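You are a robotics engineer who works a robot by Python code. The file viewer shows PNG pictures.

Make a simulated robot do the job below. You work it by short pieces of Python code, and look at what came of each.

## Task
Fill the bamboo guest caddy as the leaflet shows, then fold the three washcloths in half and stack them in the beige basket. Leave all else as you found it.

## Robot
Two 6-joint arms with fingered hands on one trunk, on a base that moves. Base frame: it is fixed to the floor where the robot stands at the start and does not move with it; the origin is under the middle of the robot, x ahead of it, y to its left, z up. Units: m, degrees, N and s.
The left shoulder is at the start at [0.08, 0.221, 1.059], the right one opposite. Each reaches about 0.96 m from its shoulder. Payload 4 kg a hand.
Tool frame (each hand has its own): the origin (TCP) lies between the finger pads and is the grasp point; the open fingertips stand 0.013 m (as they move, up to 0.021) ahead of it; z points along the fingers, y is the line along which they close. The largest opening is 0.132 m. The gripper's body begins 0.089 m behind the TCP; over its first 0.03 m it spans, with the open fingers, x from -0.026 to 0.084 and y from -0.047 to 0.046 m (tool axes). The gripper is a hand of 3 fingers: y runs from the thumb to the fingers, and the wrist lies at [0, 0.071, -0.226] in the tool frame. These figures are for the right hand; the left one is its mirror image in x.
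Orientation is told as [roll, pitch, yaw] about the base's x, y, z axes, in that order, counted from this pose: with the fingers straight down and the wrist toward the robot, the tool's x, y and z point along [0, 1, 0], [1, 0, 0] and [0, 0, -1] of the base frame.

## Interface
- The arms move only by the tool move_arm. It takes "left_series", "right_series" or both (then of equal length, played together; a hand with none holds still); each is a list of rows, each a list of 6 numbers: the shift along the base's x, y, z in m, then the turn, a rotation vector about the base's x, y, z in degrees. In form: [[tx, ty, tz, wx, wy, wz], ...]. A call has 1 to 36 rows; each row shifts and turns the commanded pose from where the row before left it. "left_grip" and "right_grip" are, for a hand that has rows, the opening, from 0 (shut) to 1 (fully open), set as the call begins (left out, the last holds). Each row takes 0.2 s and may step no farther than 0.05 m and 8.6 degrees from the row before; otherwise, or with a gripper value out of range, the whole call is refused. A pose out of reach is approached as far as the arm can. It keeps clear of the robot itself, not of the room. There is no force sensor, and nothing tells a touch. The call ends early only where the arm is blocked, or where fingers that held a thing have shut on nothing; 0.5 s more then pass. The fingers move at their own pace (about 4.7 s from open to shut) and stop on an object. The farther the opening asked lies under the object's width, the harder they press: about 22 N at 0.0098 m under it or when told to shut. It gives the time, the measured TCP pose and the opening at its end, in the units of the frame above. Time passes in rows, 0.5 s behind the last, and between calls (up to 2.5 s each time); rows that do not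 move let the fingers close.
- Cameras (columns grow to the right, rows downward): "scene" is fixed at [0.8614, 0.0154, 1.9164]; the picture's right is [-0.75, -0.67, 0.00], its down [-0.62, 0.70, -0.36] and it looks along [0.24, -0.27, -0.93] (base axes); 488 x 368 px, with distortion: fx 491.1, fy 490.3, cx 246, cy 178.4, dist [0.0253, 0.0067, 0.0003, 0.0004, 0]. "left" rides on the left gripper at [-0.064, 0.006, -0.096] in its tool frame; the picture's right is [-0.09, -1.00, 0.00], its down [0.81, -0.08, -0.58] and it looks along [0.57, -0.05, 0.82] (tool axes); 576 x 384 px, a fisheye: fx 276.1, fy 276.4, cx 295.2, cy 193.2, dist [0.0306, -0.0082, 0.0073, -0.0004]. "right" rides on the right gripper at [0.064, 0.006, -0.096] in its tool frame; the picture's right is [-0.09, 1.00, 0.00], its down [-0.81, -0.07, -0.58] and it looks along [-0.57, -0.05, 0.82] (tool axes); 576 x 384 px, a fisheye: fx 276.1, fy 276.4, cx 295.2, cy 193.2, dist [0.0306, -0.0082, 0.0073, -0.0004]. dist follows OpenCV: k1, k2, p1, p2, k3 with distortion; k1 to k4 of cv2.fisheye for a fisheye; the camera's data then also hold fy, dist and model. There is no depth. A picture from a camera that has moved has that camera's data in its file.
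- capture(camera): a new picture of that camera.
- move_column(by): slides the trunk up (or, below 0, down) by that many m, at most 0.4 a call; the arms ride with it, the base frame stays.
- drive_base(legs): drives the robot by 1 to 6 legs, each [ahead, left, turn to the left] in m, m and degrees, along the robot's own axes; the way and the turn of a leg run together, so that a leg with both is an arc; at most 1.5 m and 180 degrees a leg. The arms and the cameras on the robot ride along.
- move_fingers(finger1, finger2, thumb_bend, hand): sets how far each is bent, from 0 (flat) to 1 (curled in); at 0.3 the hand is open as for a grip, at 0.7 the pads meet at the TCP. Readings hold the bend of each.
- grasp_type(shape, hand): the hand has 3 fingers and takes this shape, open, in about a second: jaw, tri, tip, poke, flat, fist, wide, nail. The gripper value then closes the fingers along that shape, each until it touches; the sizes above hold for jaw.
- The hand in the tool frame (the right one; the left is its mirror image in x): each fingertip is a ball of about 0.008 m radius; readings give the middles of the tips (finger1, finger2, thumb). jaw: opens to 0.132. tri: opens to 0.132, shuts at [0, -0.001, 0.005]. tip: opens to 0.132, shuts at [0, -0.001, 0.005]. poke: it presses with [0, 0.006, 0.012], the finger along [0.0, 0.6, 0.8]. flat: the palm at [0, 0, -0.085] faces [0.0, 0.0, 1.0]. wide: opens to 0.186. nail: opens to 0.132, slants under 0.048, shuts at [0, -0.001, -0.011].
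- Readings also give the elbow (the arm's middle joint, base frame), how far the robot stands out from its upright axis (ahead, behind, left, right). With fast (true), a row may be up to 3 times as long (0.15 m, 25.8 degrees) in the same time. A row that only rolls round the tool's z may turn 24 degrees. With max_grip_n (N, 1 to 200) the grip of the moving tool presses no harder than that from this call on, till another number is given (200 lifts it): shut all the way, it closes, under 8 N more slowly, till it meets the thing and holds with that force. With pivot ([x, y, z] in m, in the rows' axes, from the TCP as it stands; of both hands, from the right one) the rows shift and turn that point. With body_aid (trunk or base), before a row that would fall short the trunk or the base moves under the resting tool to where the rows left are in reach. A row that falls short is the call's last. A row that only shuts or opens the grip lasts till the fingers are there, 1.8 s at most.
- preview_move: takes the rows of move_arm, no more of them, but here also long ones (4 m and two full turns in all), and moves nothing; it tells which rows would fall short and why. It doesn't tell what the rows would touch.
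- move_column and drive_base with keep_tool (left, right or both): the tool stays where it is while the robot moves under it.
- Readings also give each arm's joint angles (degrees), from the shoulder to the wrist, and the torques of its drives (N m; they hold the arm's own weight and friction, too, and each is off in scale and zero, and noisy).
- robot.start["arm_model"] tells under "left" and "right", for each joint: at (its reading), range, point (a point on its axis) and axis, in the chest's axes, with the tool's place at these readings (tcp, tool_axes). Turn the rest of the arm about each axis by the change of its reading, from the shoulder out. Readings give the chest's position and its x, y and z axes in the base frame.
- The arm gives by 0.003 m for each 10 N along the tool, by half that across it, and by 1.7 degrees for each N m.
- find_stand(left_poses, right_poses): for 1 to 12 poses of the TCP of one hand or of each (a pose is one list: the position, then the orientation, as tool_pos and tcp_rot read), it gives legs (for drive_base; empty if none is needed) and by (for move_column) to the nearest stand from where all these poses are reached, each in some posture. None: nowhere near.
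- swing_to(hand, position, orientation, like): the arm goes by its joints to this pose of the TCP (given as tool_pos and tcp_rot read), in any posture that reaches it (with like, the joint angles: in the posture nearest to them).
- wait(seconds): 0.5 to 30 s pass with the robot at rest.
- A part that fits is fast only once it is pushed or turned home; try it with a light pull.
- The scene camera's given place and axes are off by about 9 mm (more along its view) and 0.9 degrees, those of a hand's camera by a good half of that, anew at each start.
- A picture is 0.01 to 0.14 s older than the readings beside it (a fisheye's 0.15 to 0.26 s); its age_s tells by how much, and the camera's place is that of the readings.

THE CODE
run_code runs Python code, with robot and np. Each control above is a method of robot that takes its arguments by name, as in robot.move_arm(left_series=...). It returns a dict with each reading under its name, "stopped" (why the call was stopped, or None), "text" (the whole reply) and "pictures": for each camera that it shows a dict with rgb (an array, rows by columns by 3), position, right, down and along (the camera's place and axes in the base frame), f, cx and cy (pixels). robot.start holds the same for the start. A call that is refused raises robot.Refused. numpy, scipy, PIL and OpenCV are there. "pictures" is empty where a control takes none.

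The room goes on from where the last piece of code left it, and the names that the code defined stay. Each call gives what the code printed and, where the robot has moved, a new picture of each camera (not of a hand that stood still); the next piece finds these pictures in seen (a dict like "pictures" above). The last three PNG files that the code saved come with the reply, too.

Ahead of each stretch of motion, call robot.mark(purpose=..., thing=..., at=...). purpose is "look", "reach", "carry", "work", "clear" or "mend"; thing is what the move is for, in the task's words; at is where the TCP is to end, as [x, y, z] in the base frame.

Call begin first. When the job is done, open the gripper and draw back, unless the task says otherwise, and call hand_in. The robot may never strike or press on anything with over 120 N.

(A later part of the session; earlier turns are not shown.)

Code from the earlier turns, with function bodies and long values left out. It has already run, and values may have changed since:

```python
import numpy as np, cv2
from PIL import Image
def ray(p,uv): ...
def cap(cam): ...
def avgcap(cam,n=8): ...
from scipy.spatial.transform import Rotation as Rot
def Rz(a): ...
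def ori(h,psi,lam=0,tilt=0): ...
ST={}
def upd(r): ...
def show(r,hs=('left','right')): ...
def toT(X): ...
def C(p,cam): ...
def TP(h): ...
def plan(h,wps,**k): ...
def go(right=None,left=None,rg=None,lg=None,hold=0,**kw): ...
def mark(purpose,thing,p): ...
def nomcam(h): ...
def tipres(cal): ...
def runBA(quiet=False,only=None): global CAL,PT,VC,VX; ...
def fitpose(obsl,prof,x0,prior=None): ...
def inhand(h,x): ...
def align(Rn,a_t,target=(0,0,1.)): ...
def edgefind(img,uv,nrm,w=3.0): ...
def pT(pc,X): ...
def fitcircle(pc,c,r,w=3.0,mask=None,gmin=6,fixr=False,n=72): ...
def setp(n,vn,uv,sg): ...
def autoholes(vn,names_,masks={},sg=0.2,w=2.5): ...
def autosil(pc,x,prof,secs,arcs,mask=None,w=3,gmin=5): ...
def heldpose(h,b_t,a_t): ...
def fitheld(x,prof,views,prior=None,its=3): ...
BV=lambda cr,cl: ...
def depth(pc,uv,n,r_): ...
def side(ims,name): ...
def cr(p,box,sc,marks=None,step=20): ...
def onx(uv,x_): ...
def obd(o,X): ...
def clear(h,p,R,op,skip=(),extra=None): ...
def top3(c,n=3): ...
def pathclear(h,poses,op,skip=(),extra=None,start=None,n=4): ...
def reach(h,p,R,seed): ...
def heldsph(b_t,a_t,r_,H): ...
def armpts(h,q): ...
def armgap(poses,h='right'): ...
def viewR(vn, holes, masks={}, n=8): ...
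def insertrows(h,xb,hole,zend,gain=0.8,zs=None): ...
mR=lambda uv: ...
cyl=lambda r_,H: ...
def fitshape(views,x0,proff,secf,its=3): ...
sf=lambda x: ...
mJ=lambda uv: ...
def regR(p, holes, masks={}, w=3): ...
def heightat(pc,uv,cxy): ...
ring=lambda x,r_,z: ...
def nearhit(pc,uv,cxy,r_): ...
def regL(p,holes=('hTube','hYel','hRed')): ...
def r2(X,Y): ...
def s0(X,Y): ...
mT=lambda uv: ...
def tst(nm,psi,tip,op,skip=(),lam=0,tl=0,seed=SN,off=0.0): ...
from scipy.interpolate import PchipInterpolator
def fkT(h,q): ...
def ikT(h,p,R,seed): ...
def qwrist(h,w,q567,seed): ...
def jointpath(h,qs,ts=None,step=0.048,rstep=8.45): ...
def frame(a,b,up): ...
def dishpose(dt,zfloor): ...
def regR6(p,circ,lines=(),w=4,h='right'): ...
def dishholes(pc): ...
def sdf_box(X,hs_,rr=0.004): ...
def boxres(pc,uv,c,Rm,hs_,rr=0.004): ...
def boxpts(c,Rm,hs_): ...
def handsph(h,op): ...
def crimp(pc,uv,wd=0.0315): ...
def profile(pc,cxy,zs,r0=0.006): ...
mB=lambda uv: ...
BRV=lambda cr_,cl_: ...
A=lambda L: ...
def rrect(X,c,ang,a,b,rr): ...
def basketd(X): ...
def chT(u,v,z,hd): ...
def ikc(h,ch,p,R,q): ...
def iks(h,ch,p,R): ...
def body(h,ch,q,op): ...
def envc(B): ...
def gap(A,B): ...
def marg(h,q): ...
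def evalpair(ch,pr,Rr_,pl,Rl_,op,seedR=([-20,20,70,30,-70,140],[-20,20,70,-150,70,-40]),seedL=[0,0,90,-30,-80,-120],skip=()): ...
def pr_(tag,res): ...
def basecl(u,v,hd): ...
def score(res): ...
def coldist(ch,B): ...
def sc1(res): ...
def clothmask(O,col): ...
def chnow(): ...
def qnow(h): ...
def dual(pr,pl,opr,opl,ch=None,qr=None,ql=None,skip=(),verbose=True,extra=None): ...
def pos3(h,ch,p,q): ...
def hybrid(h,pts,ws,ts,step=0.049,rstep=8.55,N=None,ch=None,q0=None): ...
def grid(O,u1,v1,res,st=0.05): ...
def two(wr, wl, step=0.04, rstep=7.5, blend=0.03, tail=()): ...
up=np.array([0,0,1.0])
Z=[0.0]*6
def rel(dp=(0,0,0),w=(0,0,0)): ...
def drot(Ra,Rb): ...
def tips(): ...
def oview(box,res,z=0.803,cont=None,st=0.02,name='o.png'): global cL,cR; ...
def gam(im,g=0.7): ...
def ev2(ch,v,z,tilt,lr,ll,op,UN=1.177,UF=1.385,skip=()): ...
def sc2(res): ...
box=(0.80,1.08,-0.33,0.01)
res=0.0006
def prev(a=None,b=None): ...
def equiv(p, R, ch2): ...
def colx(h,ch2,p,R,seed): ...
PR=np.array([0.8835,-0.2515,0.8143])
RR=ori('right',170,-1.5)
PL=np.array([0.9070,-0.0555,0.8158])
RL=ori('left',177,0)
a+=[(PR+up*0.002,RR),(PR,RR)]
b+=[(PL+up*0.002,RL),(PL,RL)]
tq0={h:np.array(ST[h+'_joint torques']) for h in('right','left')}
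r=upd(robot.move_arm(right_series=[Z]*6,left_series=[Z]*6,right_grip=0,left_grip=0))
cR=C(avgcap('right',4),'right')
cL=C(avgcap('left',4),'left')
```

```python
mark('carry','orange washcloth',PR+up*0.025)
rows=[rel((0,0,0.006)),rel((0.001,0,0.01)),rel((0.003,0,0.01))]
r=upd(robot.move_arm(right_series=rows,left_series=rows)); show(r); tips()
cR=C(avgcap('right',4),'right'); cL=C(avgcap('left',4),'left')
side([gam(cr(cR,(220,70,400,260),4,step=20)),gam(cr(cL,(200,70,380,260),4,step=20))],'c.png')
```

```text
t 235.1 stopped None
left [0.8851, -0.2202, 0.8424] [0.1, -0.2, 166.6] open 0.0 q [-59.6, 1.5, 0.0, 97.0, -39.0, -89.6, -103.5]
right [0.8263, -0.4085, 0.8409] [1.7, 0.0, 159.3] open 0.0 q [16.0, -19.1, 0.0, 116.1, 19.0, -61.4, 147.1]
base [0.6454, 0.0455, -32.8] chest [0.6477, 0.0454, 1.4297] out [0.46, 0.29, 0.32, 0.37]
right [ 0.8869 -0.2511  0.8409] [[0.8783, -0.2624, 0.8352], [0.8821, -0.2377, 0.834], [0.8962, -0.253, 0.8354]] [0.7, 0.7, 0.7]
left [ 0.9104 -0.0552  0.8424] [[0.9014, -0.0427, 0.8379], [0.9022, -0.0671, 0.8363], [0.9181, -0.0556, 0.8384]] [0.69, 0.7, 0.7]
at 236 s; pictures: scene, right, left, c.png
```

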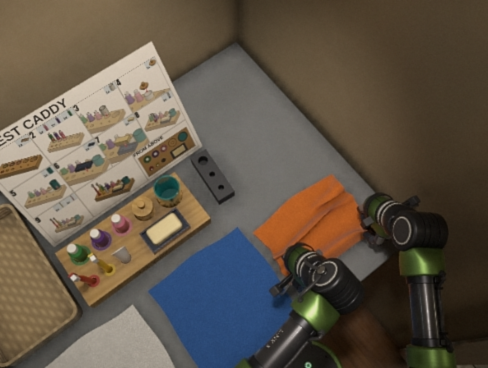

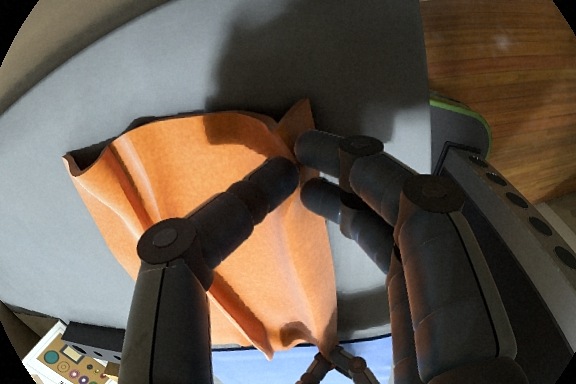

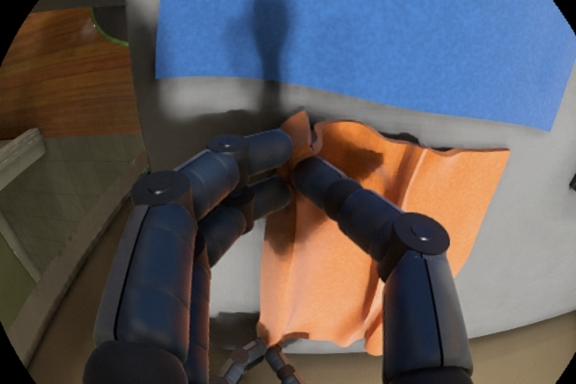

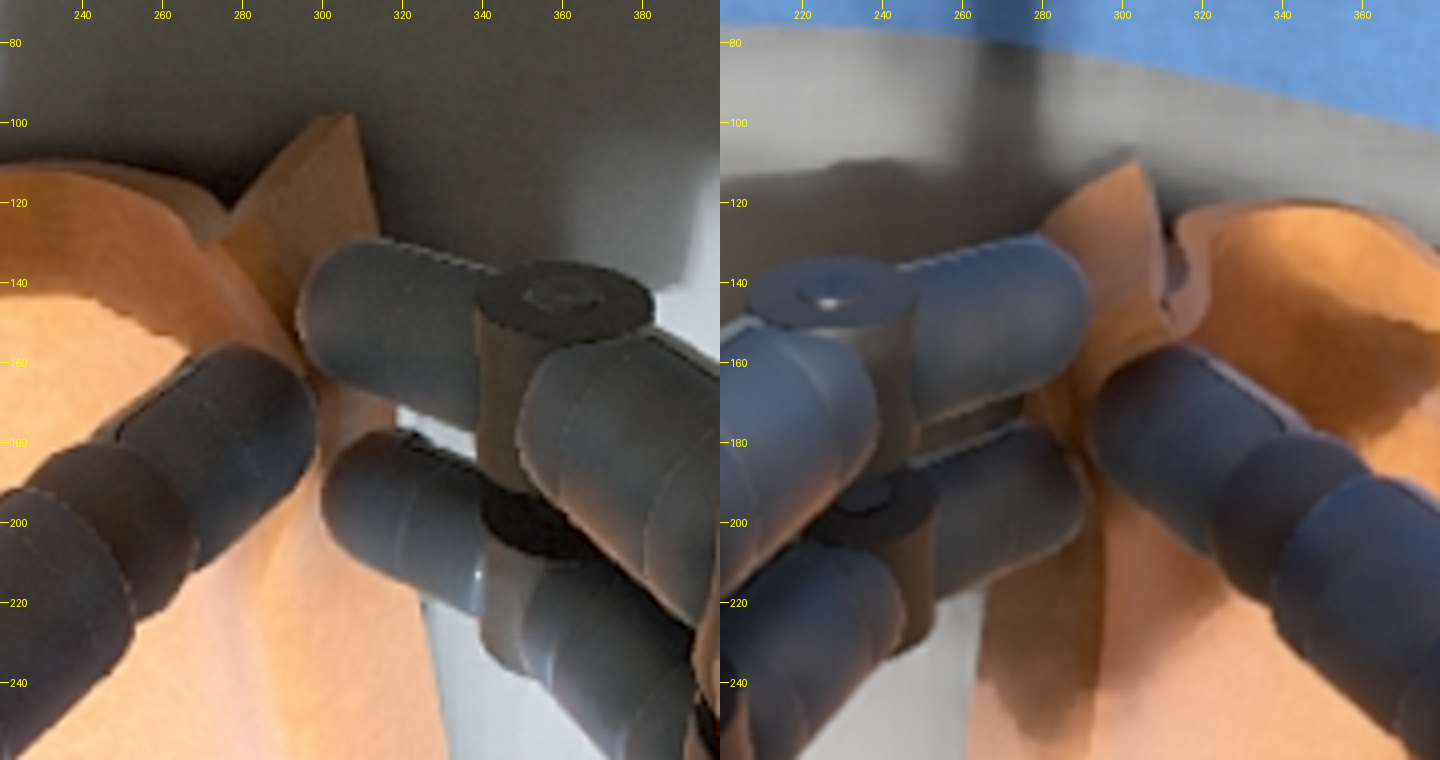

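```python
def pair(c,ang,tilt,lr,ll,sep,dr=0,dl=0):
    # ang: direction (deg) from left hand to right hand in T
    e=np.array([np.cos(np.radians(ang)),np.sin(np.radians(ang)),0]); c=np.array(c,float)
    return (c+e*sep/2,ori('right',ang-90+dr,lr,tilt)),(c-e*sep/2,ori('left',ang-90+dl,ll,tilt))
def pairpath(keys,sep,step=0.04,rstep=6.0,N=None,ease=True,kind='pchip'):
    # keys: rows of [u,v,z,ang,tilt,lr,ll,dr,dl(,sep)]
    K=np.array([list(k)+[0]*(9-len(k)) if len(k)<=9 else list(k) for k in keys],float) if all(len(k)<=9 for k in keys) else np.array(keys,float)
    if K.shape[1]==9: K=np.c_[K,np.full(len(K),sep)]
    d=np.maximum(np.linalg.norm(np.diff(K[:,:3],axis=0),axis=1),np.linalg.norm(np.diff(K[:,3:5],axis=0),axis=1)/rstep*step)+1e-4
    ts=np.r_[0,np.cumsum(d)]; f=PchipInterpolator(ts,K) if kind=='pchip' else (lambda t: np.array([np.interp(t,ts,K[:,j]) for j in range(K.shape[1])]))
    def at(t): k=f(t); return pair(k[:3],k[3],k[4],k[5],k[6],k[9],k[7],k[8])
    tt=np.linspace(0,ts[-1],300); P=[at(t) for t in tt]
    ds=[max(max(np.linalg.norm(b[j][0]-a[j][0])/step,np.degrees(Rot.from_matrix(b[j][1]@a[j][1].T).magnitude())/rstep) for j in(0,1)) for a,b in zip(P[:-1],P[1:])]
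    cs=np.r_[0,np.cumsum(ds)]
    N=N or int(np.ceil(cs[-1]+(2.0 if ease else 0))); w=np.ones(N)
    if ease and N>=6: w[0]=w[-1]=0.3; w[1]=w[-2]=0.7
    elif ease and N>=3: w[0]=w[-1]=0.5
    ss=np.cumsum(w)/w.sum()*cs[-1]; o=[at(np.interp(s_,cs,tt)) for s_ in ss]
    return [x[0] for x in o],[x[1] for x in o]
def keynow():
    (pr_0,Rr0),(pl_0,Rl0)=TP('right'),TP('left'); d=pr_0-pl_0; ang=np.degrees(np.arctan2(d[1],d[0])); o={}
    from scipy.optimize import least_squares
    for h,R_ in(('right',Rr0),('left',Rl0)):
        o[h]=least_squares(lambda x: Rot.from_matrix(ori(h,ang-90+x[0],x[1],x[2])@R_.T).as_rotvec(),[0,0,0]).x
    c=(pr_0+pl_0)/2
    return [c[0],c[1],c[2],ang,(o['right'][2]+o['left'][2])/2,o['right'][1],o['left'][1],o['right'][0],o['left'][0],np.linalg.norm(d[:2])]
k0=keynow(); print(np.round(k0,3)); SEP=k0[9]
ch=chnow(); PB=(0.76,0.075,35.0); chP=chT(PB[0],PB[1],1.4297,PB[2])
def toS(p,chA,chB): return chB[0]+chB[1]@chA[1].T@(np.array(p)-chA[0])
dh=np.degrees(np.arctan2(ch[1][1,0],ch[1][0,0]))-PB[2]
for cP,angP,tl in (((1.17,0.40,1.26),0,35),((1.17,0.38,1.26),-15,30),((1.18,0.36,1.26),-25,20),((1.2,0.38,1.26),-20,28)):
    c_=toS(cP,chP,ch); print(cP,angP,tl,c_.round(3))
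    keys=[k0,[0.95,-0.135,0.93,k0[3]+3,3,-2,2,0,0,SEP],[1.04,-0.10,1.09,(k0[3]+angP+dh)/2,tl/2,-3,4,0,0,SEP],[c_[0],c_[1],c_[2],angP+dh,tl,-5,6,0,0,SEP]]
    a,b=pairpath(keys,SEP,step=0.04); dual(a,b,0,0)
```

```text
[  0.899  -0.153   0.842 -96.842  -0.1    -1.7     0.1    -3.358   3.942   0.197]
(1.17, 0.4, 1.26) 0 35 [ 1.123 -0.009  1.259]
16 rows err 0.0002 dq 5.6 col 0.059 gap (0.048, 0) marg {'right': (17, 'j', 2, 'row', 7), 'left': (3, 'j', 4, 'row', 10)} 
   near [(('r', 'wallR'), (0.014, 0)), (('r', 'table'), (0.039, 0)), (('l', 'table'), (0.039, 0)), (('l', 'wallL'), (0.15, 2)), (('l', 'caddy'), (0.184, 2)), (('l', 'holder'), (0.191, 1))] 
   q [ -7.  29. 123.  45. -85. 154.] [ -49.   25.  130.  -95. -109. -149.]
(1.17, 0.38, 1.26) -15 30 [ 1.106 -0.02   1.259]
15 rows err 0.0002 dq 5.6 col 0.059 gap (0.048, 0) marg {'right': (7, 'j', 5, 'row', 13), 'left': (7, 'j', 4, 'row', 11)} 
   near [(('r', 'wallR'), (0.014, 0)), (('r', 'table'), (0.039, 0)), (('l', 'table'), (0.039, 0)), (('l', 'wallL'), (0.15, 2)), (('l', 'caddy'), (0.184, 2)), (('l', 'holder'), (0.192, 1))] 
   q [ -9.  27. 132.  27. -92. 165.] [ -45.   24.  139.  -78. -107. -156.]
(1.18, 0.36, 1.26) -25 20 [ 1.094 -0.039  1.259]
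15 rows err 0.0002 dq 5.5 col 0.058 gap (0.047, 0) marg {'right': (2, 'j', 5, 'row', 13), 'left': (0, 'j', 4, 'row', 14)} 
   near [(('r', 'wallR'), (0.014, 0)), (('r', 'table'), (0.039, 0)), (('l', 'table'), (0.039, 0)), (('l', 'wallL'), (0.15, 2)), (('l', 'caddy'), (0.185, 2)), (('l', 'holder'), (0.193, 2))] 
   q [ -11.   31.  133.   14. -105.  170.] [ -39.   28.  140.  -60. -115. -162.]
(1.2, 0.38, 1.26) -20 28 [ 1.122 -0.045  1.259]
15 rows err 0.0002 dq 5.6 col 0.059 gap (0.048, 0) marg {'right': (6, 'j', 5, 'row', 13), 'left': (8, 'j', 4, 'row', 11)} 
   near [(('r', 'wallR'), (0.014, 0)), (('r', 'table'), (0.039, 0)), (('l', 'table'), (0.039, 0)), (('l', 'wallL'), (0.15, 2)), (('l', 'caddy'), (0.184, 2)), (('l', 'holder'), (0.192, 1))] 
   q [ -8.  29. 130.  23. -93. 166.] [ -41.   26.  136.  -68. -106. -156.]
at 236 s; pictures: none, as the robot has not moved
```

```python
def legto(PB):
    c=chnow(); h0=np.degrees(np.arctan2(c[1][1,0],c[1][0,0])); th=np.radians(PB[2]-h0)
    d=(Rz(h0).T@np.r_[np.array(PB[:2])-c[0][:2],0])[:2]
    V=lambda t: np.eye(2) if abs(t)<1e-6 else np.array([[np.sin(t),-(1-np.cos(t))],[1-np.cos(t),np.sin(t)]])/t
    x=np.linalg.solve(V(th),d)
    path=[chT(*(c[0][:2]+(Rz(h0)[:2,:2]@(V(th*s_)@x*s_))),c[0][2],h0+np.degrees(th)*s_) for s_ in np.linspace(0,1,13)]
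    return [round(float(x[0]),4),round(float(x[1]),4),round(float(np.degrees(th)),2)],path
def sheet(pr,pl,Lh=0.235,ov=0.03):
    e=(pr-pl)/np.linalg.norm(pr-pl)
    return np.array([np.r_[pl-e*ov+(pr-pl+2*e*ov)*s_-up*Lh*t_,0.008] for s_ in np.linspace(0,1,14) for t_ in np.linspace(0,1,8)])
cP=(1.19,0.385,1.26); c_=toS(cP,chP,ch)
keys=[k0,[0.95,-0.135,0.93,k0[3]+3,5,-2,2,0,0,SEP],[1.045,-0.105,1.08,k0[3]+16,23,-3,4,0,0,SEP],[c_[0],c_[1],c_[2],-4+dh,35,-5,6,0,0,SEP]]
a,b=pairpath(keys,SEP,step=0.036); qr_,ql_=dual(a,b,0,0); prev(a,b)
print('sheet',min(min(envc(sheet(x[0],y[0])).items(),key=lambda kv:kv[1])[::-1] for x,y in zip(a,b)))
leg,path=legto(PB); print(leg)
for c2 in path[::2]:
    Br,_=body('right',c2,qr_,0); Bl,_=body('left',c2,ql_,0); e=envc(np.vstack([Br,Bl])); k=min(e,key=e.get)
    pr2=toS(a[-1][0],ch,c2); pl2=toS(b[-1][0],ch,c2); e2=envc(sheet(pr2,pl2)); k2=min(e2,key=e2.get)
    print(c2[0].round(3),pr2.round(2),pl2.round(2),k,round(e[k],3),'sheet',k2,round(e2[k2],3),'base',round(basecl(c2[0][0],c2[0][1],np.degrees(np.arctan2(c2[1][1,0],c2[1][0,0]))),3))
```

```text
17 rows err 0.0002 dq 5.1 col 0.058 gap (0.047, 0) marg {'right': (16, 'j', 2, 'row', 8), 'left': (8, 'j', 4, 'row', 16)} 
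   near [(('r', 'wallR'), (0.014, 0)), (('r', 'table'), (0.038, 0)), (('l', 'table'), (0.038, 0)), (('l', 'wallL'), (0.15, 3)), (('l', 'caddy'), (0.186, 3)), (('l', 'holder'), (0.193, 1))] 
   q [ -4.  28. 124.  44. -85. 155.] [ -49.   26.  129.  -91. -107. -148.]
every row is in reach
sheet (np.float64(0.05793441276258299), 'wallR')
[0.1264, -0.1058, 57.56]
[0.629 0.163 1.43 ] [ 1.17 -0.12  1.26] [1.07 0.05 1.26] wallR 0.091 sheet soap 0.164 base 0.062
[0.643 0.139 1.43 ] [ 1.22 -0.05  1.26] [1.1  0.11 1.26] wallR 0.134 sheet tum 0.136 base 0.103
[0.662 0.119 1.43 ] [1.26 0.03 1.26] [1.12 0.16 1.26] wallR 0.175 sheet yb2 0.1 base 0.106
[0.683 0.102 1.43 ] [1.29 0.11 1.26] [1.13 0.22 1.26] back 0.166 sheet yb2 0.056 base 0.111
[0.707 0.089 1.43 ] [1.31 0.2  1.26] [1.12 0.28 1.26] back 0.14 sheet yb2 0.031 base 0.119
[0.733 0.08  1.43 ] [1.3  0.29 1.26] [1.11 0.34 1.26] back 0.13 sheet rb2 0.031 base 0.096
[0.76  0.075 1.43 ] [1.29 0.38 1.26] [1.09 0.39 1.26] wallL 0.124 sheet rb2 0.07 base 0.047
at 238 s; pictures: scene
```

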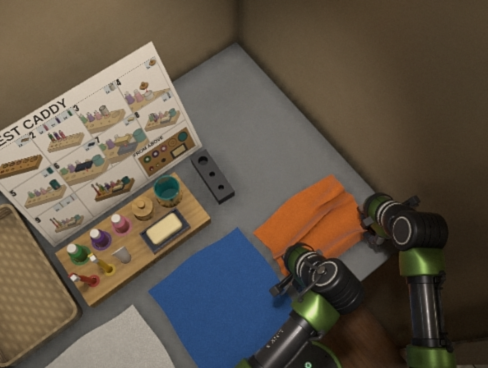

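```python
mark('carry','orange washcloth',a[-1][0])
r=go(right=a,left=b); tips()
```

```text
t 241.8 stopped None
  right [ 1.1678 -0.121   1.259 ] err mm [ 0.1 -0.5 -0.4] deg 0.15 open 0.0 q [-4.0, 28.0, 0.0, 125.0, 44.0, -85.5, 155.6]
  left [1.0741 0.0528 1.259 ] err mm [ 0.3 -0.2 -0.4] deg 0.16 open 0.0 q [-49.9, 25.8, 0.0, 129.3, -92.0, -107.2, -148.0]
right [ 1.1678 -0.121   1.259 ] [[1.1739, -0.1314, 1.2536], [1.162, -0.1111, 1.2531], [1.1722, -0.1188, 1.2599]] [0.72, 0.72, 0.73]
left [1.0741 0.0528 1.259 ] [[1.0651, 0.06, 1.2484], [1.0779, 0.0399, 1.251], [1.0816, 0.057, 1.2602]] [0.7, 0.7, 0.7]
at 242 s; pictures: scene, right, left
```

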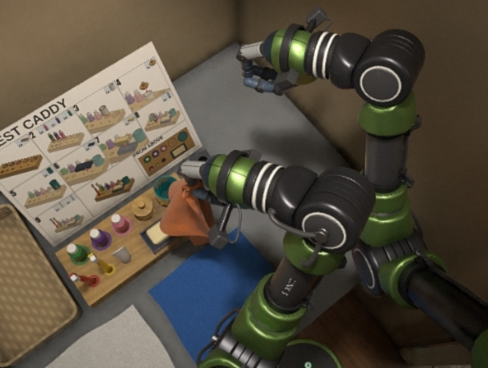

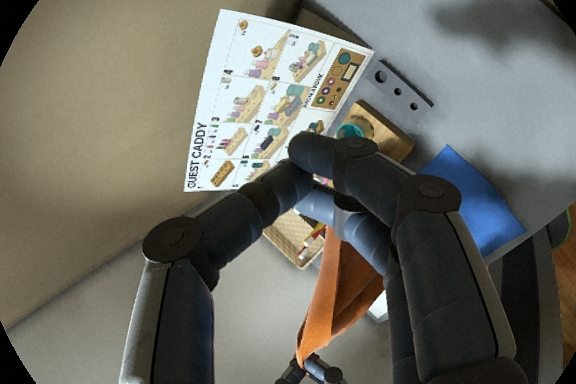

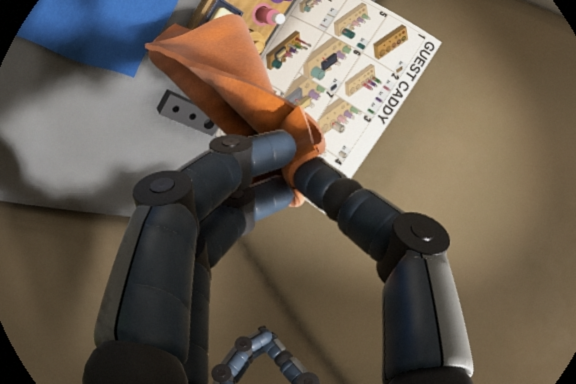

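```python
cR=C(avgcap('right',6),'right'); cL=C(avgcap('left',6),'left'); S=dict(VC['S']); S['rgb']=avgcap('scene',8)['rgb']
side([gam(cr(cR,(270,190,420,384),4),0.8),gam(cr(S,(140,140,250,270),6,step=10),0.8)],'c.png')
Image.fromarray(gam(cr(cL,(130,0,370,230),5),0.8)).save('l.png')
print(ST['left_bend'],ST['right_bend'],ST['time_s'])
```

```text
[0.7, 0.7, 0.7] [0.72, 0.72, 0.73] 241.8
at 246 s; pictures: c.png, l.png
```

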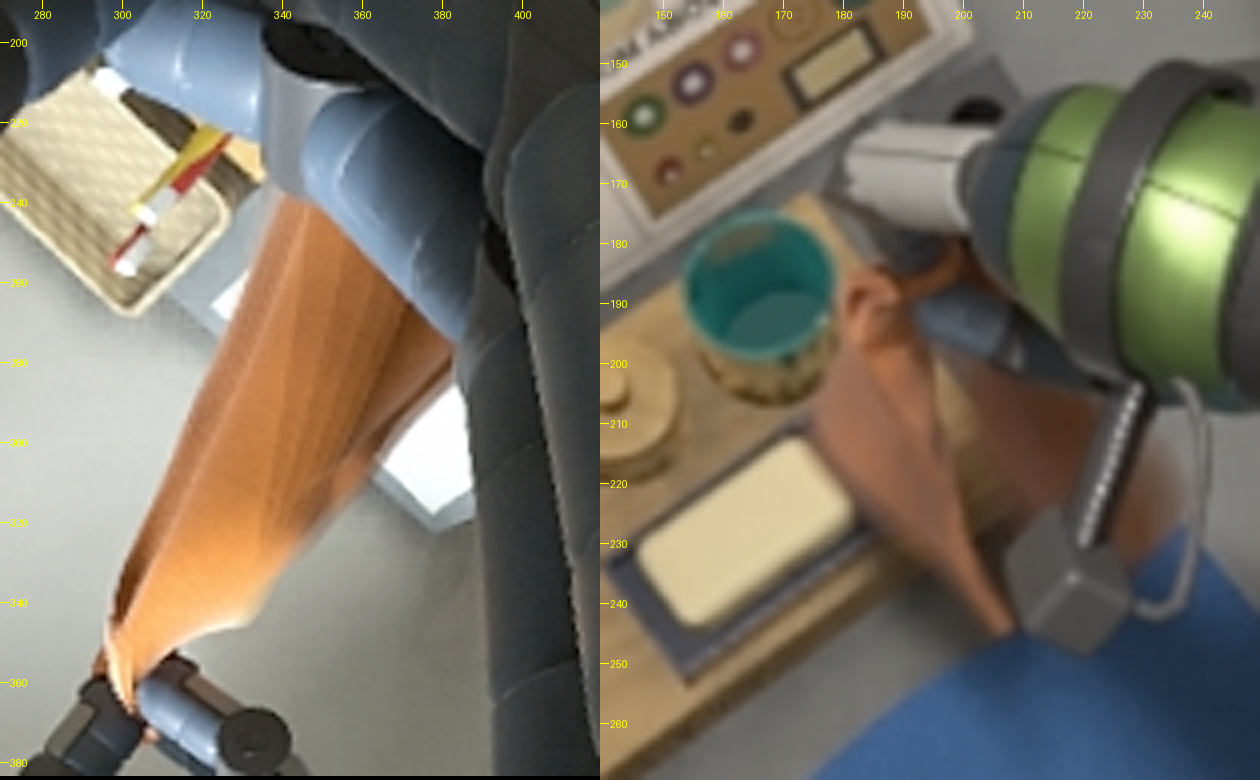

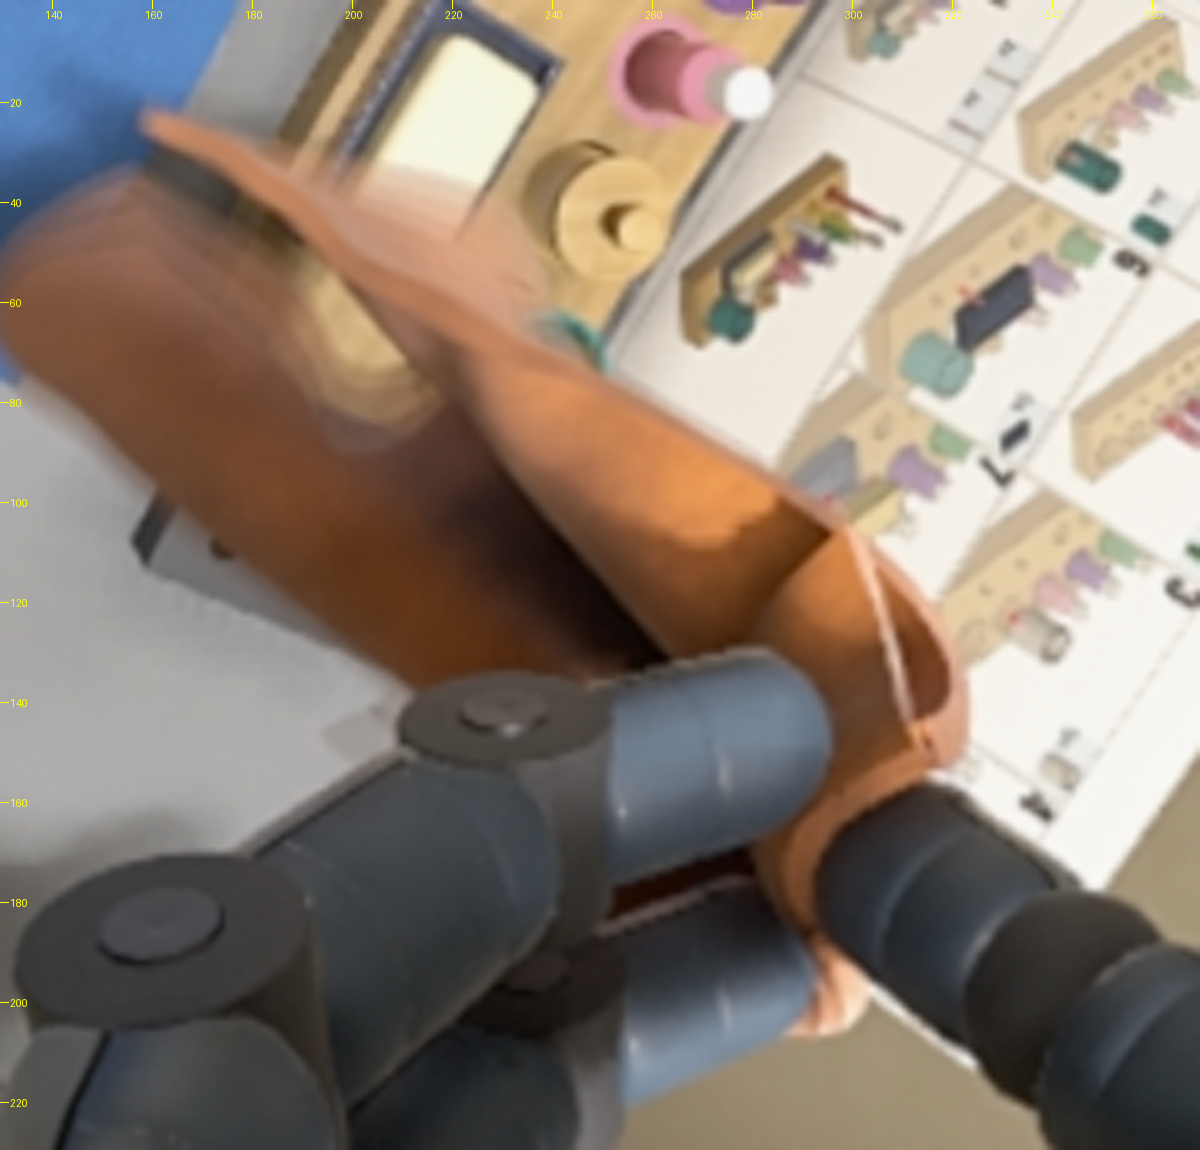

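```python
def snap():
    global cR,cL,S
    cR=C(cap('right'),'right'); cL=C(cap('left'),'left'); S=dict(VC['S']); S['rgb']=cap('scene')['rgb']
snap(); a1=cL['rgb'].copy(); snap(); print(np.abs(a1.astype(float)-cL['rgb']).mean())
side([gam(cr(cR,(270,190,420,384),4),0.8),gam(cr(S,(140,140,250,270),6,step=10),0.8)],'c.png')
Image.fromarray(gam(cr(cL,(100,0,370,230),4.5),0.8)).save('l.png')
```

```text
1.4522599585262346
at 249 s; pictures: c.png, l.png
```

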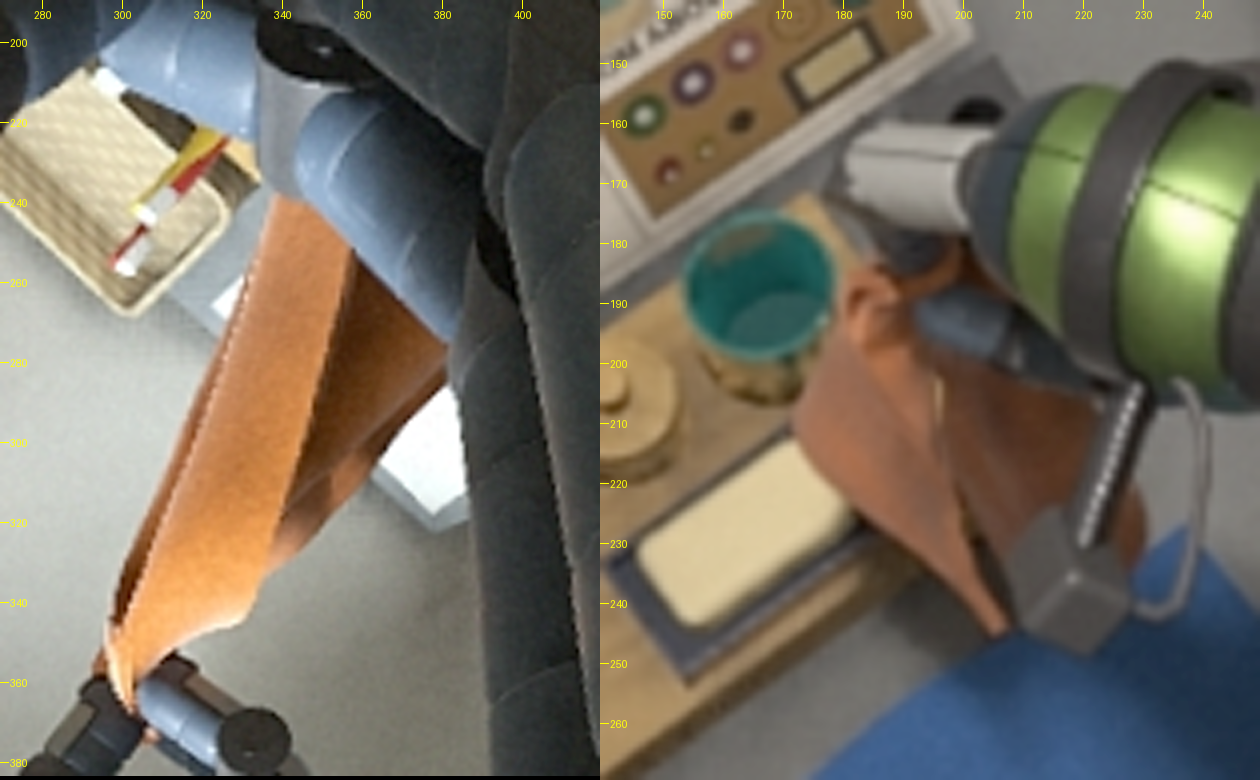

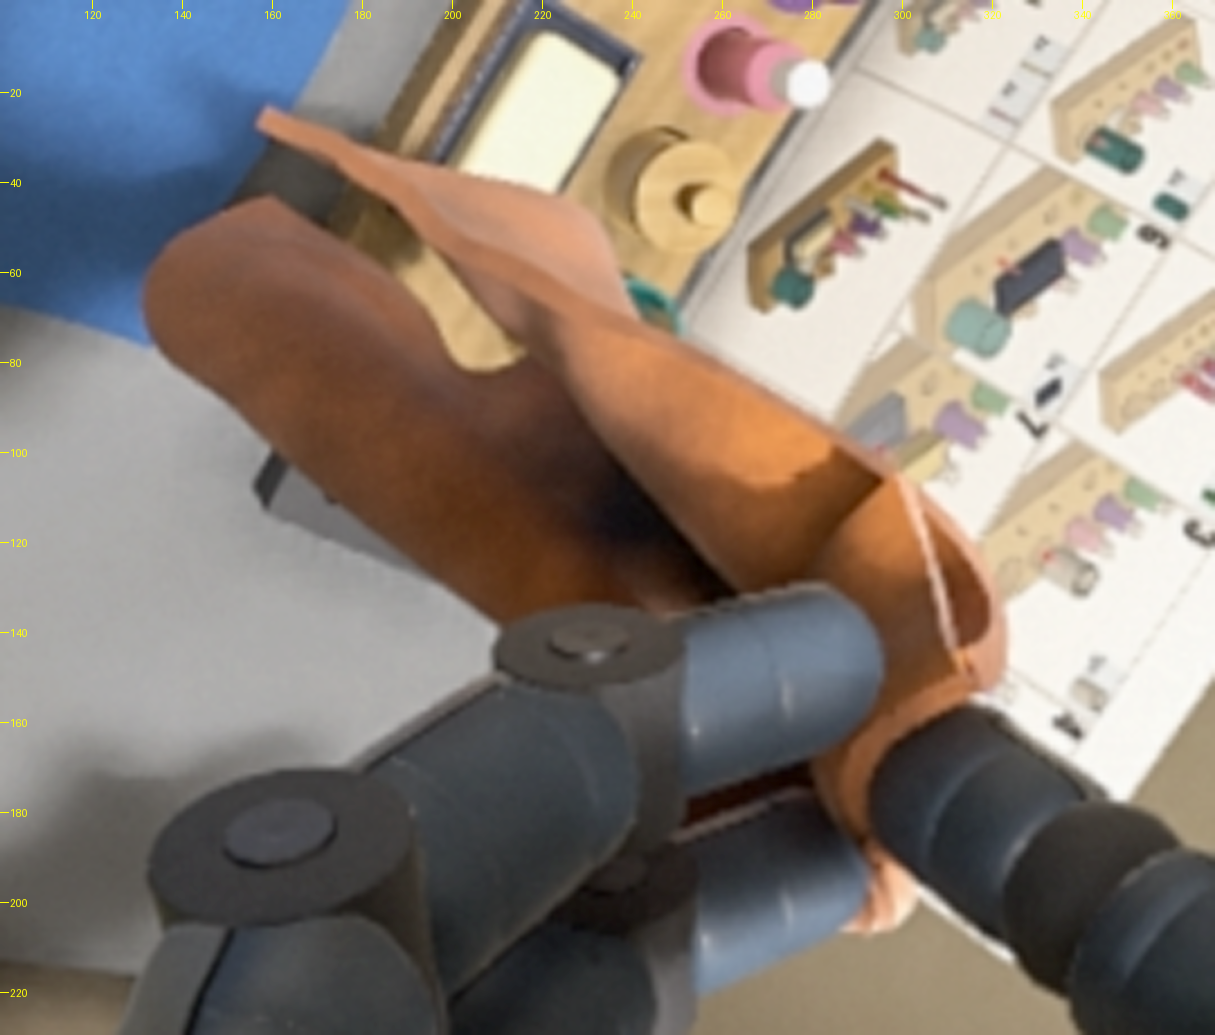

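```python
def tr(*obs):
    A_=np.zeros((3,3)); b_=np.zeros(3); ds=[]
    for c_,p_ in obs:
        d=np.array(ray(c_,np.array(p_,float))).reshape(3); d/=np.linalg.norm(d); M=np.eye(3)-np.outer(d,d); A_+=M; b_+=M@np.array(c_['position']); ds.append((M,np.array(c_['position'])))
    X=np.linalg.solve(A_,b_); return toT(X).round(4),[round(float(np.linalg.norm(M@(X-o)))*1000,1) for M,o in ds]
print('D',tr((cL,(158,24)),(S,(207,245))))
print('lobe1',tr((cL,(230,50)),(S,(172,212))))
print('lobe2',tr((cL,(132,65)),(S,(231,228))))
print('camR',toT(cR['position']))
for p_ in [(335,237),(320,280),(305,325),(361,252),(345,305)]:
    o=toT(cR['position']); d=toT(np.array(ray(cR,np.array(p_,float))).reshape(3)); d/=np.linalg.norm(d)
    print(p_,[(o+d*(v_-o[1])/d[1]).round(3).tolist() for v_ in (-0.02,0.01,0.04)])
```

```text
D (array([1.0414, 0.0787, 1.044 ]), [0.5, 0.5])
lobe1 (array([1.1494, 0.0876, 0.9904]), [0.7, 0.7])
lobe2 (array([1.03  , 0.0356, 1.0818]), [4.4, 4.4])
camR [ 1.1431 -0.1966  1.3407]
(335, 237) [[1.139, -0.02, 1.176], [1.139, 0.01, 1.148], [1.138, 0.04, 1.12]]
(320, 280) [[1.126, -0.02, 1.22], [1.123, 0.01, 1.199], [1.12, 0.04, 1.178]]
(305, 325) [[1.114, -0.02, 1.256], [1.109, 0.01, 1.242], [1.104, 0.04, 1.227]]
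(361, 252) [[1.113, -0.02, 1.168], [1.108, 0.01, 1.139], [1.103, 0.04, 1.11]]
(345, 305) [[1.099, -0.02, 1.222], [1.091, 0.01, 1.201], [1.084, 0.04, 1.181]]
at 249 s; pictures: none, as the robot has not moved
```

```python
pv_=np.array([1.16,-0.125,1.075]); Rv=ori('right',200,8,5)
a=plan('right',[(pv_,Rv)],step=0.035,rstep=6)
dual(a,[],0.08,0); prev(a)
mark('mend','orange washcloth',pv_)
r=go(right=a,rg=0.08/0.132,hold=2); tips()
snap(); Image.fromarray(gam(cr(cR,(170,130,430,384),4),0.8)).save('c.png')
```

```text
8 rows err 0.0002 dq 4.1 col 0.105 gap (0.077, 0) marg {'right': (12, 'j', 5, 'row', 7), 'left': (8, 'j', 4, 'row', 7)} 
   near [(('r', 'wallR'), (0.092, 0)), (('l', 'wallL'), (0.196, 7)), (('r', 'leaf'), (0.212, 7)), (('r', 'tum'), (0.222, 7)), (('r', 'holder'), (0.235, 7)), (('r', 'table'), (0.242, 5))] 
   q [ -9.  25. 104.  28. -91. 160.] [ -50.   26.  129.  -92. -107. -148.]
every row is in reach
t 253.6 stopped None
  right [ 1.1593 -0.1244  1.075 ] err mm [-0.7  0.6  0. ] deg 0.38 open 0.0806 q [-9.0, 24.8, 0.0, 104.6, 28.5, -91.9, 160.4]
right [ 1.1593 -0.1244  1.075 ] [[1.1182, -0.151, 1.0637], [1.1099, -0.1282, 1.0676], [1.2059, -0.1071, 1.0748]] [0.46, 0.46, 0.46]
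left [1.0742 0.0528 1.2591] [[1.0652, 0.06, 1.2485], [1.0781, 0.0399, 1.251], [1.0817, 0.057, 1.2603]] [0.7, 0.7, 0.7]
at 254 s; pictures: scene, right, c.png
```

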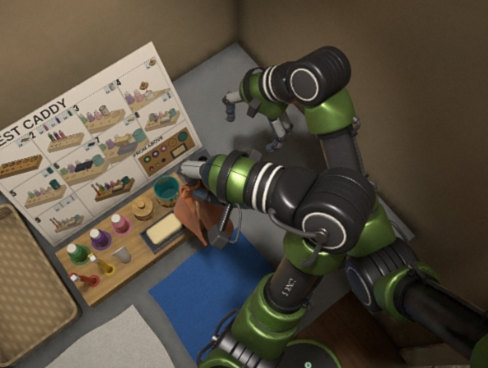

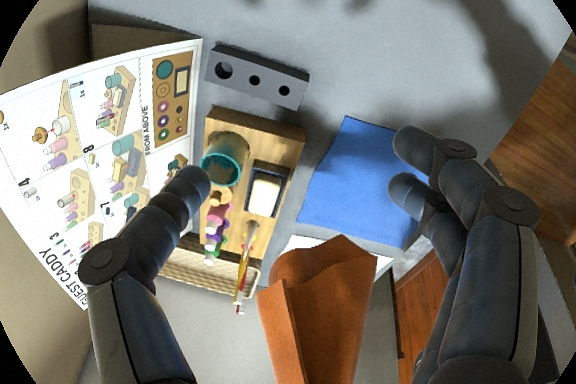

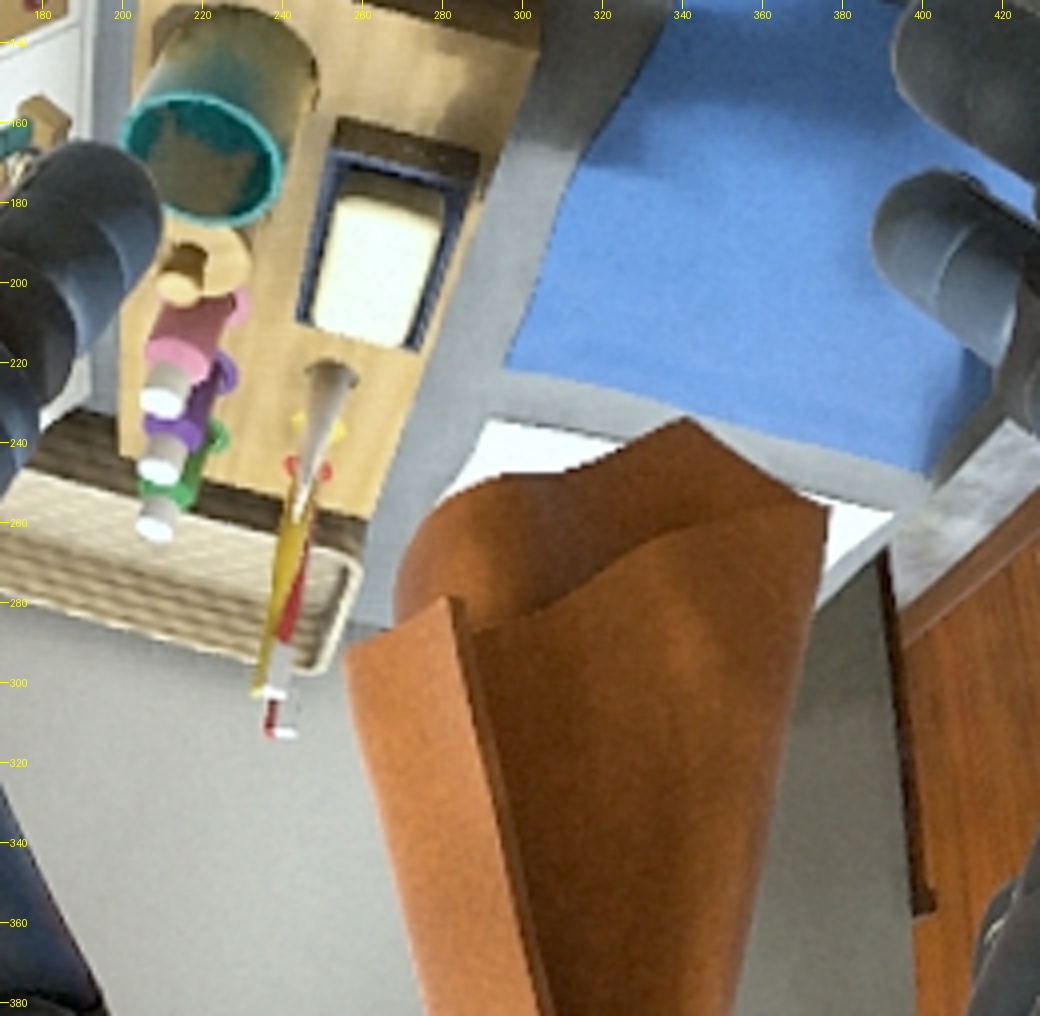

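```python
A_=TP('left')[0]+TP('left')[1]@np.array([0,0,0.003])
def onsph(c_,p_,ctr,L_):
    o=toT(c_['position']); d=toT(ray(c_,p_)[0]); b_=d@(o-ctr); disc=b_*b_-((o-ctr)@(o-ctr)-L_*L_)
    return [(o+d*(-b_+s_*np.sqrt(max(disc,0)))).round(3) for s_ in(-1,1)],round(float(disc),5)
print(A_.round(3),toT(cR['position']).round(3))
for nm,p_,L_ in [('B',(281,278),0.226),('crest',(256,293),0.225),('lobe2',(376,257),0.26),('C',(341,234),0.316),('hid',(288,288),0.23),('mid',(335,263),0.243)]:
    print(nm,onsph(cR,p_,A_,L_),onsph(cR,p_,A_,L_-0.006)[0][1])
print('C',tr((cL,(160,42)),(cR,(341,234))),'lobe2',tr((cL,(132,65)),(cR,(376,257))))
Image.fromarray(gam(cr(cR,(235,250,335,350),10,step=10),0.7)).save('c.png')
side([gam(cr(S,(140,140,250,270),6,step=10),0.8),gam(cr(cL,(110,0,330,200),4),0.8)],'l.png')
```

```text
[1.076 0.053 1.257] [ 1.174 -0.199  1.16 ]
B ([array([ 1.156, -0.091,  1.102]), array([1.138, 0.024, 1.041])], 0.0043) [1.141 0.002 1.053]
crest ([array([ 1.166, -0.095,  1.114]), array([1.155, 0.056, 1.046])], 0.00686) [1.157 0.04  1.054]
lobe2 ([array([ 1.152, -0.163,  1.134]), array([1.04 , 0.018, 1.002])], 0.01563) [1.046 0.009 1.008]
C ([array([ 1.189, -0.234,  1.189]), array([1.059, 0.065, 0.941])], 0.04182) [1.062 0.058 0.947]
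hid ([array([ 1.156, -0.11 ,  1.116]), array([1.123, 0.061, 1.032])], 0.00933) [1.126 0.047 1.038]
mid ([array([ 1.147, -0.131,  1.116]), array([1.086, 0.021, 1.016])], 0.00916) [1.092 0.007 1.025]
C (array([1.068 , 0.0549, 0.9518]), [4.0, 4.0]) lobe2 (array([1.0398, 0.0235, 0.9987]), [2.6, 2.6])
at 254 s; pictures: c.png, l.png
```

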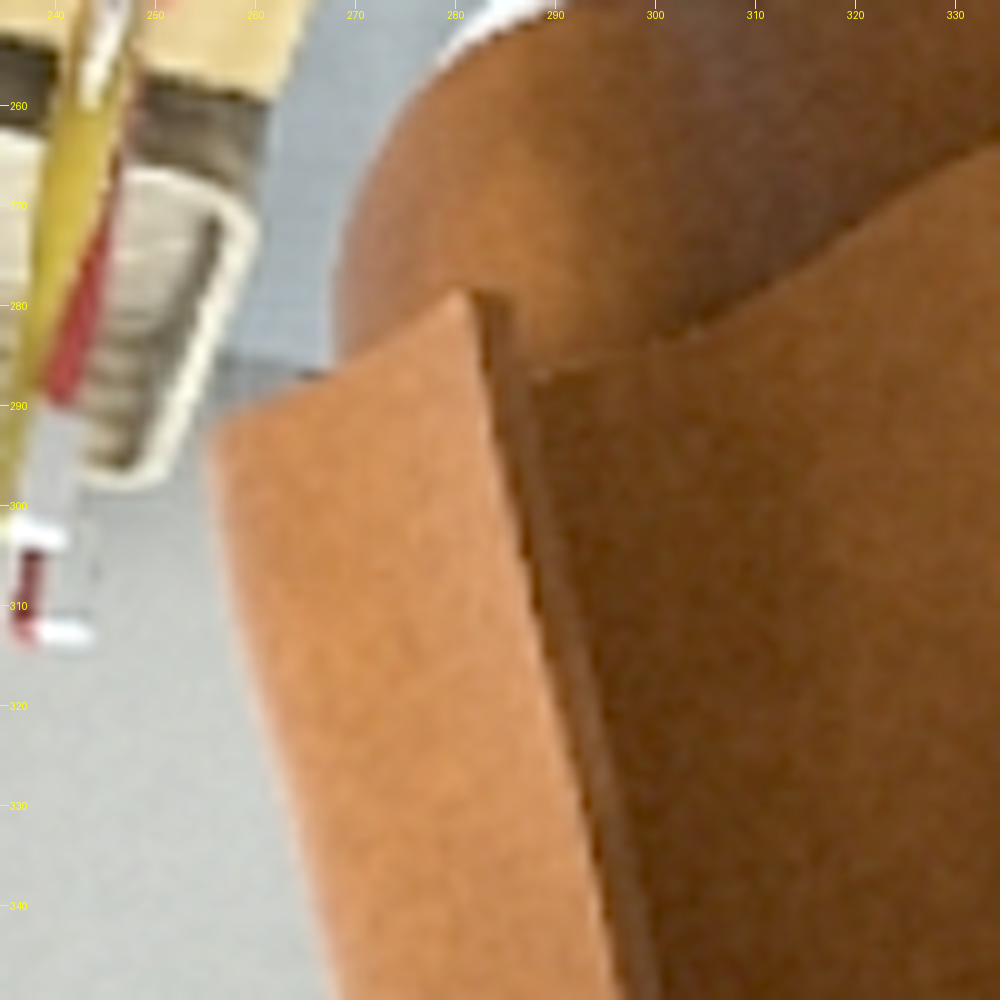

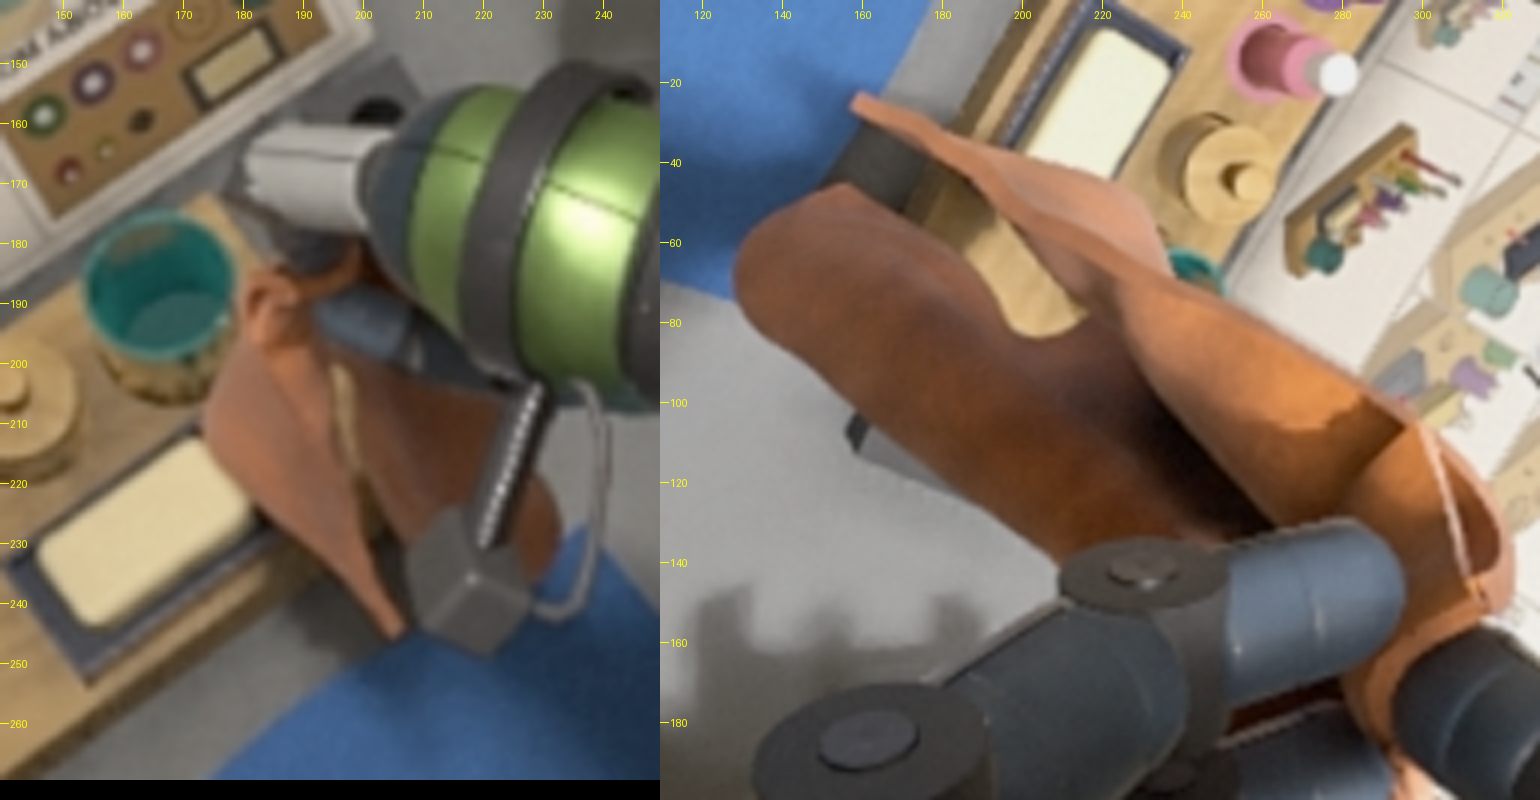

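```python
cRv=cR; ch=chnow(); Bp=np.array([1.139,0.012,1.048]); res_=[]
Bl,_=body('left',ch,qnow('left'),0)
for psi in (160,170,180,190,200):
  for lam in (45,55,65,75):
    for tl in (0,10,20):
        R_=ori('right',psi,lam,tl); ok=[]
        for d in (-0.055,0.018):
            p_=Bp+up*0.02+R_[:,2]*d; q,e=ikc('right',ch,p_,R_,qnow('right')); B_,W=body('right',ch,q,0.06); en=envc(B_)
            ok.append((e,marg('right',q),min(en.values()),gap(B_,Bl),q.round(0)))
        if max(o[0] for o in ok)<1e-3: res_.append((psi,lam,tl,round(min(o[1] for o in ok)),round(min(o[2] for o in ok),3),round(min(o[3] for o in ok),3),ok[1][4].tolist(),R_[:,2].round(2).tolist(),R_[:,1].round(2).tolist()))
for x in res_:
    if x[3]>=6: print(x)
```

```text
at 254 s; pictures: none, as the robot has not moved
```

```python
print(res_[:10]); res_=[]
for psi in (170,185,200,215,230):
  for lam in (30,45,60,75):
    for tl in (-15,0,15,30):
        R_=ori('right',psi,lam,tl); ok=[]
        for d in (-0.055,0.018):
            p_=Bp+up*0.02+R_[:,2]*d; q,e=ikc('right',ch,p_,R_,qnow('right')); B_,W=body('right',ch,q,0.06); en=envc(B_)
            ok.append((e,marg('right',q),min(en.values()),gap(B_,Bl),q.round(0)))
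        if max(o[0] for o in ok)<1e-3 and min(o[1] for o in ok)>4: print(psi,lam,tl,round(min(o[1] for o in ok)),round(min(o[2] for o in ok),3),round(min(o[3] for o in ok),3),ok[1][4].tolist(),R_[:,2].round(2).tolist(),R_[:,1].round(2).tolist())
print(ori('right',180,60,0).round(2))
```

```text
[]
215 30 -15 6 0.15 0.021 [-21.0, 35.0, 80.0, 40.0, -106.0, 165.0] [-0.49, 0.25, -0.84] [-0.72, -0.66, 0.22]
215 30 30 7 0.101 0.098 [-13.0, 12.0, 106.0, 56.0, -69.0, 161.0] [0.16, 0.64, -0.75] [-0.85, -0.29, -0.43]
215 45 -15 6 0.137 0.023 [-18.0, 39.0, 68.0, 52.0, -106.0, 166.0] [-0.6, 0.41, -0.68] [-0.69, -0.7, 0.18]
215 60 -15 7 0.099 0.01 [-15.0, 42.0, 54.0, 64.0, -105.0, 165.0] [-0.69, 0.54, -0.48] [-0.66, -0.74, 0.13]
230 30 0 8 0.157 0.038 [-19.0, 32.0, 83.0, 50.0, -103.0, 155.0] [-0.38, 0.32, -0.87] [-0.64, -0.77, 0.0]
230 30 15 14 0.112 0.073 [-15.0, 25.0, 91.0, 58.0, -93.0, 154.0] [-0.2, 0.51, -0.84] [-0.72, -0.66, -0.22]
230 30 30 16 0.08 0.102 [-12.0, 18.0, 96.0, 66.0, -81.0, 151.0] [-0.01, 0.66, -0.75] [-0.75, -0.5, -0.43]
230 45 0 8 0.12 0.033 [-16.0, 37.0, 70.0, 60.0, -104.0, 158.0] [-0.54, 0.45, -0.71] [-0.64, -0.77, 0.0]
230 45 15 11 0.079 0.067 [-13.0, 29.0, 80.0, 66.0, -94.0, 160.0] [-0.36, 0.64, -0.68] [-0.76, -0.62, -0.18]
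230 45 30 11 0.053 0.098 [-10.0, 21.0, 88.0, 72.0, -83.0, 159.0] [-0.15, 0.78, -0.61] [-0.83, -0.44, -0.35]
230 60 0 10 0.091 0.017 [-15.0, 41.0, 54.0, 68.0, -105.0, 160.0] [-0.66, 0.56, -0.5] [-0.64, -0.77, 0.0]
230 60 15 8 0.053 0.061 [-11.0, 32.0, 68.0, 74.0, -95.0, 164.0] [-0.47, 0.74, -0.48] [-0.79, -0.6, -0.13]
230 60 30 6 0.032 0.094 [-9.0, 24.0, 79.0, 78.0, -84.0, 166.0] [-0.25, 0.87, -0.43] [-0.89, -0.39, -0.25]
230 75 15 4 0.037 0.048 [-11.0, 36.0, 55.0, 81.0, -96.0, 168.0] [-0.55, 0.8, -0.25] [-0.81, -0.58, -0.07]
[[-0.   -1.    0.  ]
 [-0.5   0.    0.87]
 [-0.87  0.   -0.5 ]]
at 254 s; pictures: none, as the robot has not moved
```

```python
RG=ori('right',231,58,29); eAB=(Bp-A_)/np.linalg.norm(Bp-A_)
G0=Bp-eAB*0.021-RG[:,1]*0.010-RG[:,2]*0.055
a=plan('right',[((TP('right')[0]+G0)/2+[0.01,-0.01,0.005],ori('right',219,33,19)),(G0,RG)],step=0.035,rstep=7)
dual(a,[],0.06,0); prev(a); print(G0)
mark('mend','orange washcloth',G0)
r=go(right=a,rg=0.06/0.132); tips()
snap(); Image.fromarray(gam(cr(cR,(170,60,430,320),4),0.8)).save('c.png')
```

```text
11 rows err 0.0001 dq 6.8 col 0.105 gap (0.089, 10) marg {'right': (7, 'j', 5, 'row', 10), 'left': (8, 'j', 4, 'row', 10)} 
   near [(('r', 'wallR'), (0.034, 6)), (('l', 'wallL'), (0.196, 10)), (('r', 'leaf'), (0.204, 10)), (('r', 'tum'), (0.21, 9)), (('r', 'soap'), (0.228, 10)), (('r', 'holder'), (0.231, 6))] 
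   q [ -5.  31.  74.  79. -90. 165.] [ -50.   26.  129.  -92. -107. -148.]
every row is in reach
[ 1.1566 -0.0263  1.0958]
t 256.3 stopped None
  right [ 1.1577 -0.0267  1.0959] err mm [ 1.1 -0.4  0.1] deg 0.18 open 0.0602 q [-4.6, 31.0, 0.0, 74.8, 78.6, -89.9, 165.5]
right [ 1.1577 -0.0267  1.0959] [[1.1285, -0.0417, 1.0722], [1.1182, -0.035, 1.0936], [1.1916, -0.0069, 1.1043]] [0.52, 0.52, 0.52]
left [1.0743 0.0528 1.259 ] [[1.0654, 0.0599, 1.2484], [1.0782, 0.0399, 1.2509], [1.0818, 0.0569, 1.2602]] [0.7, 0.7, 0.7]
at 256 s; pictures: scene, right, c.png
```

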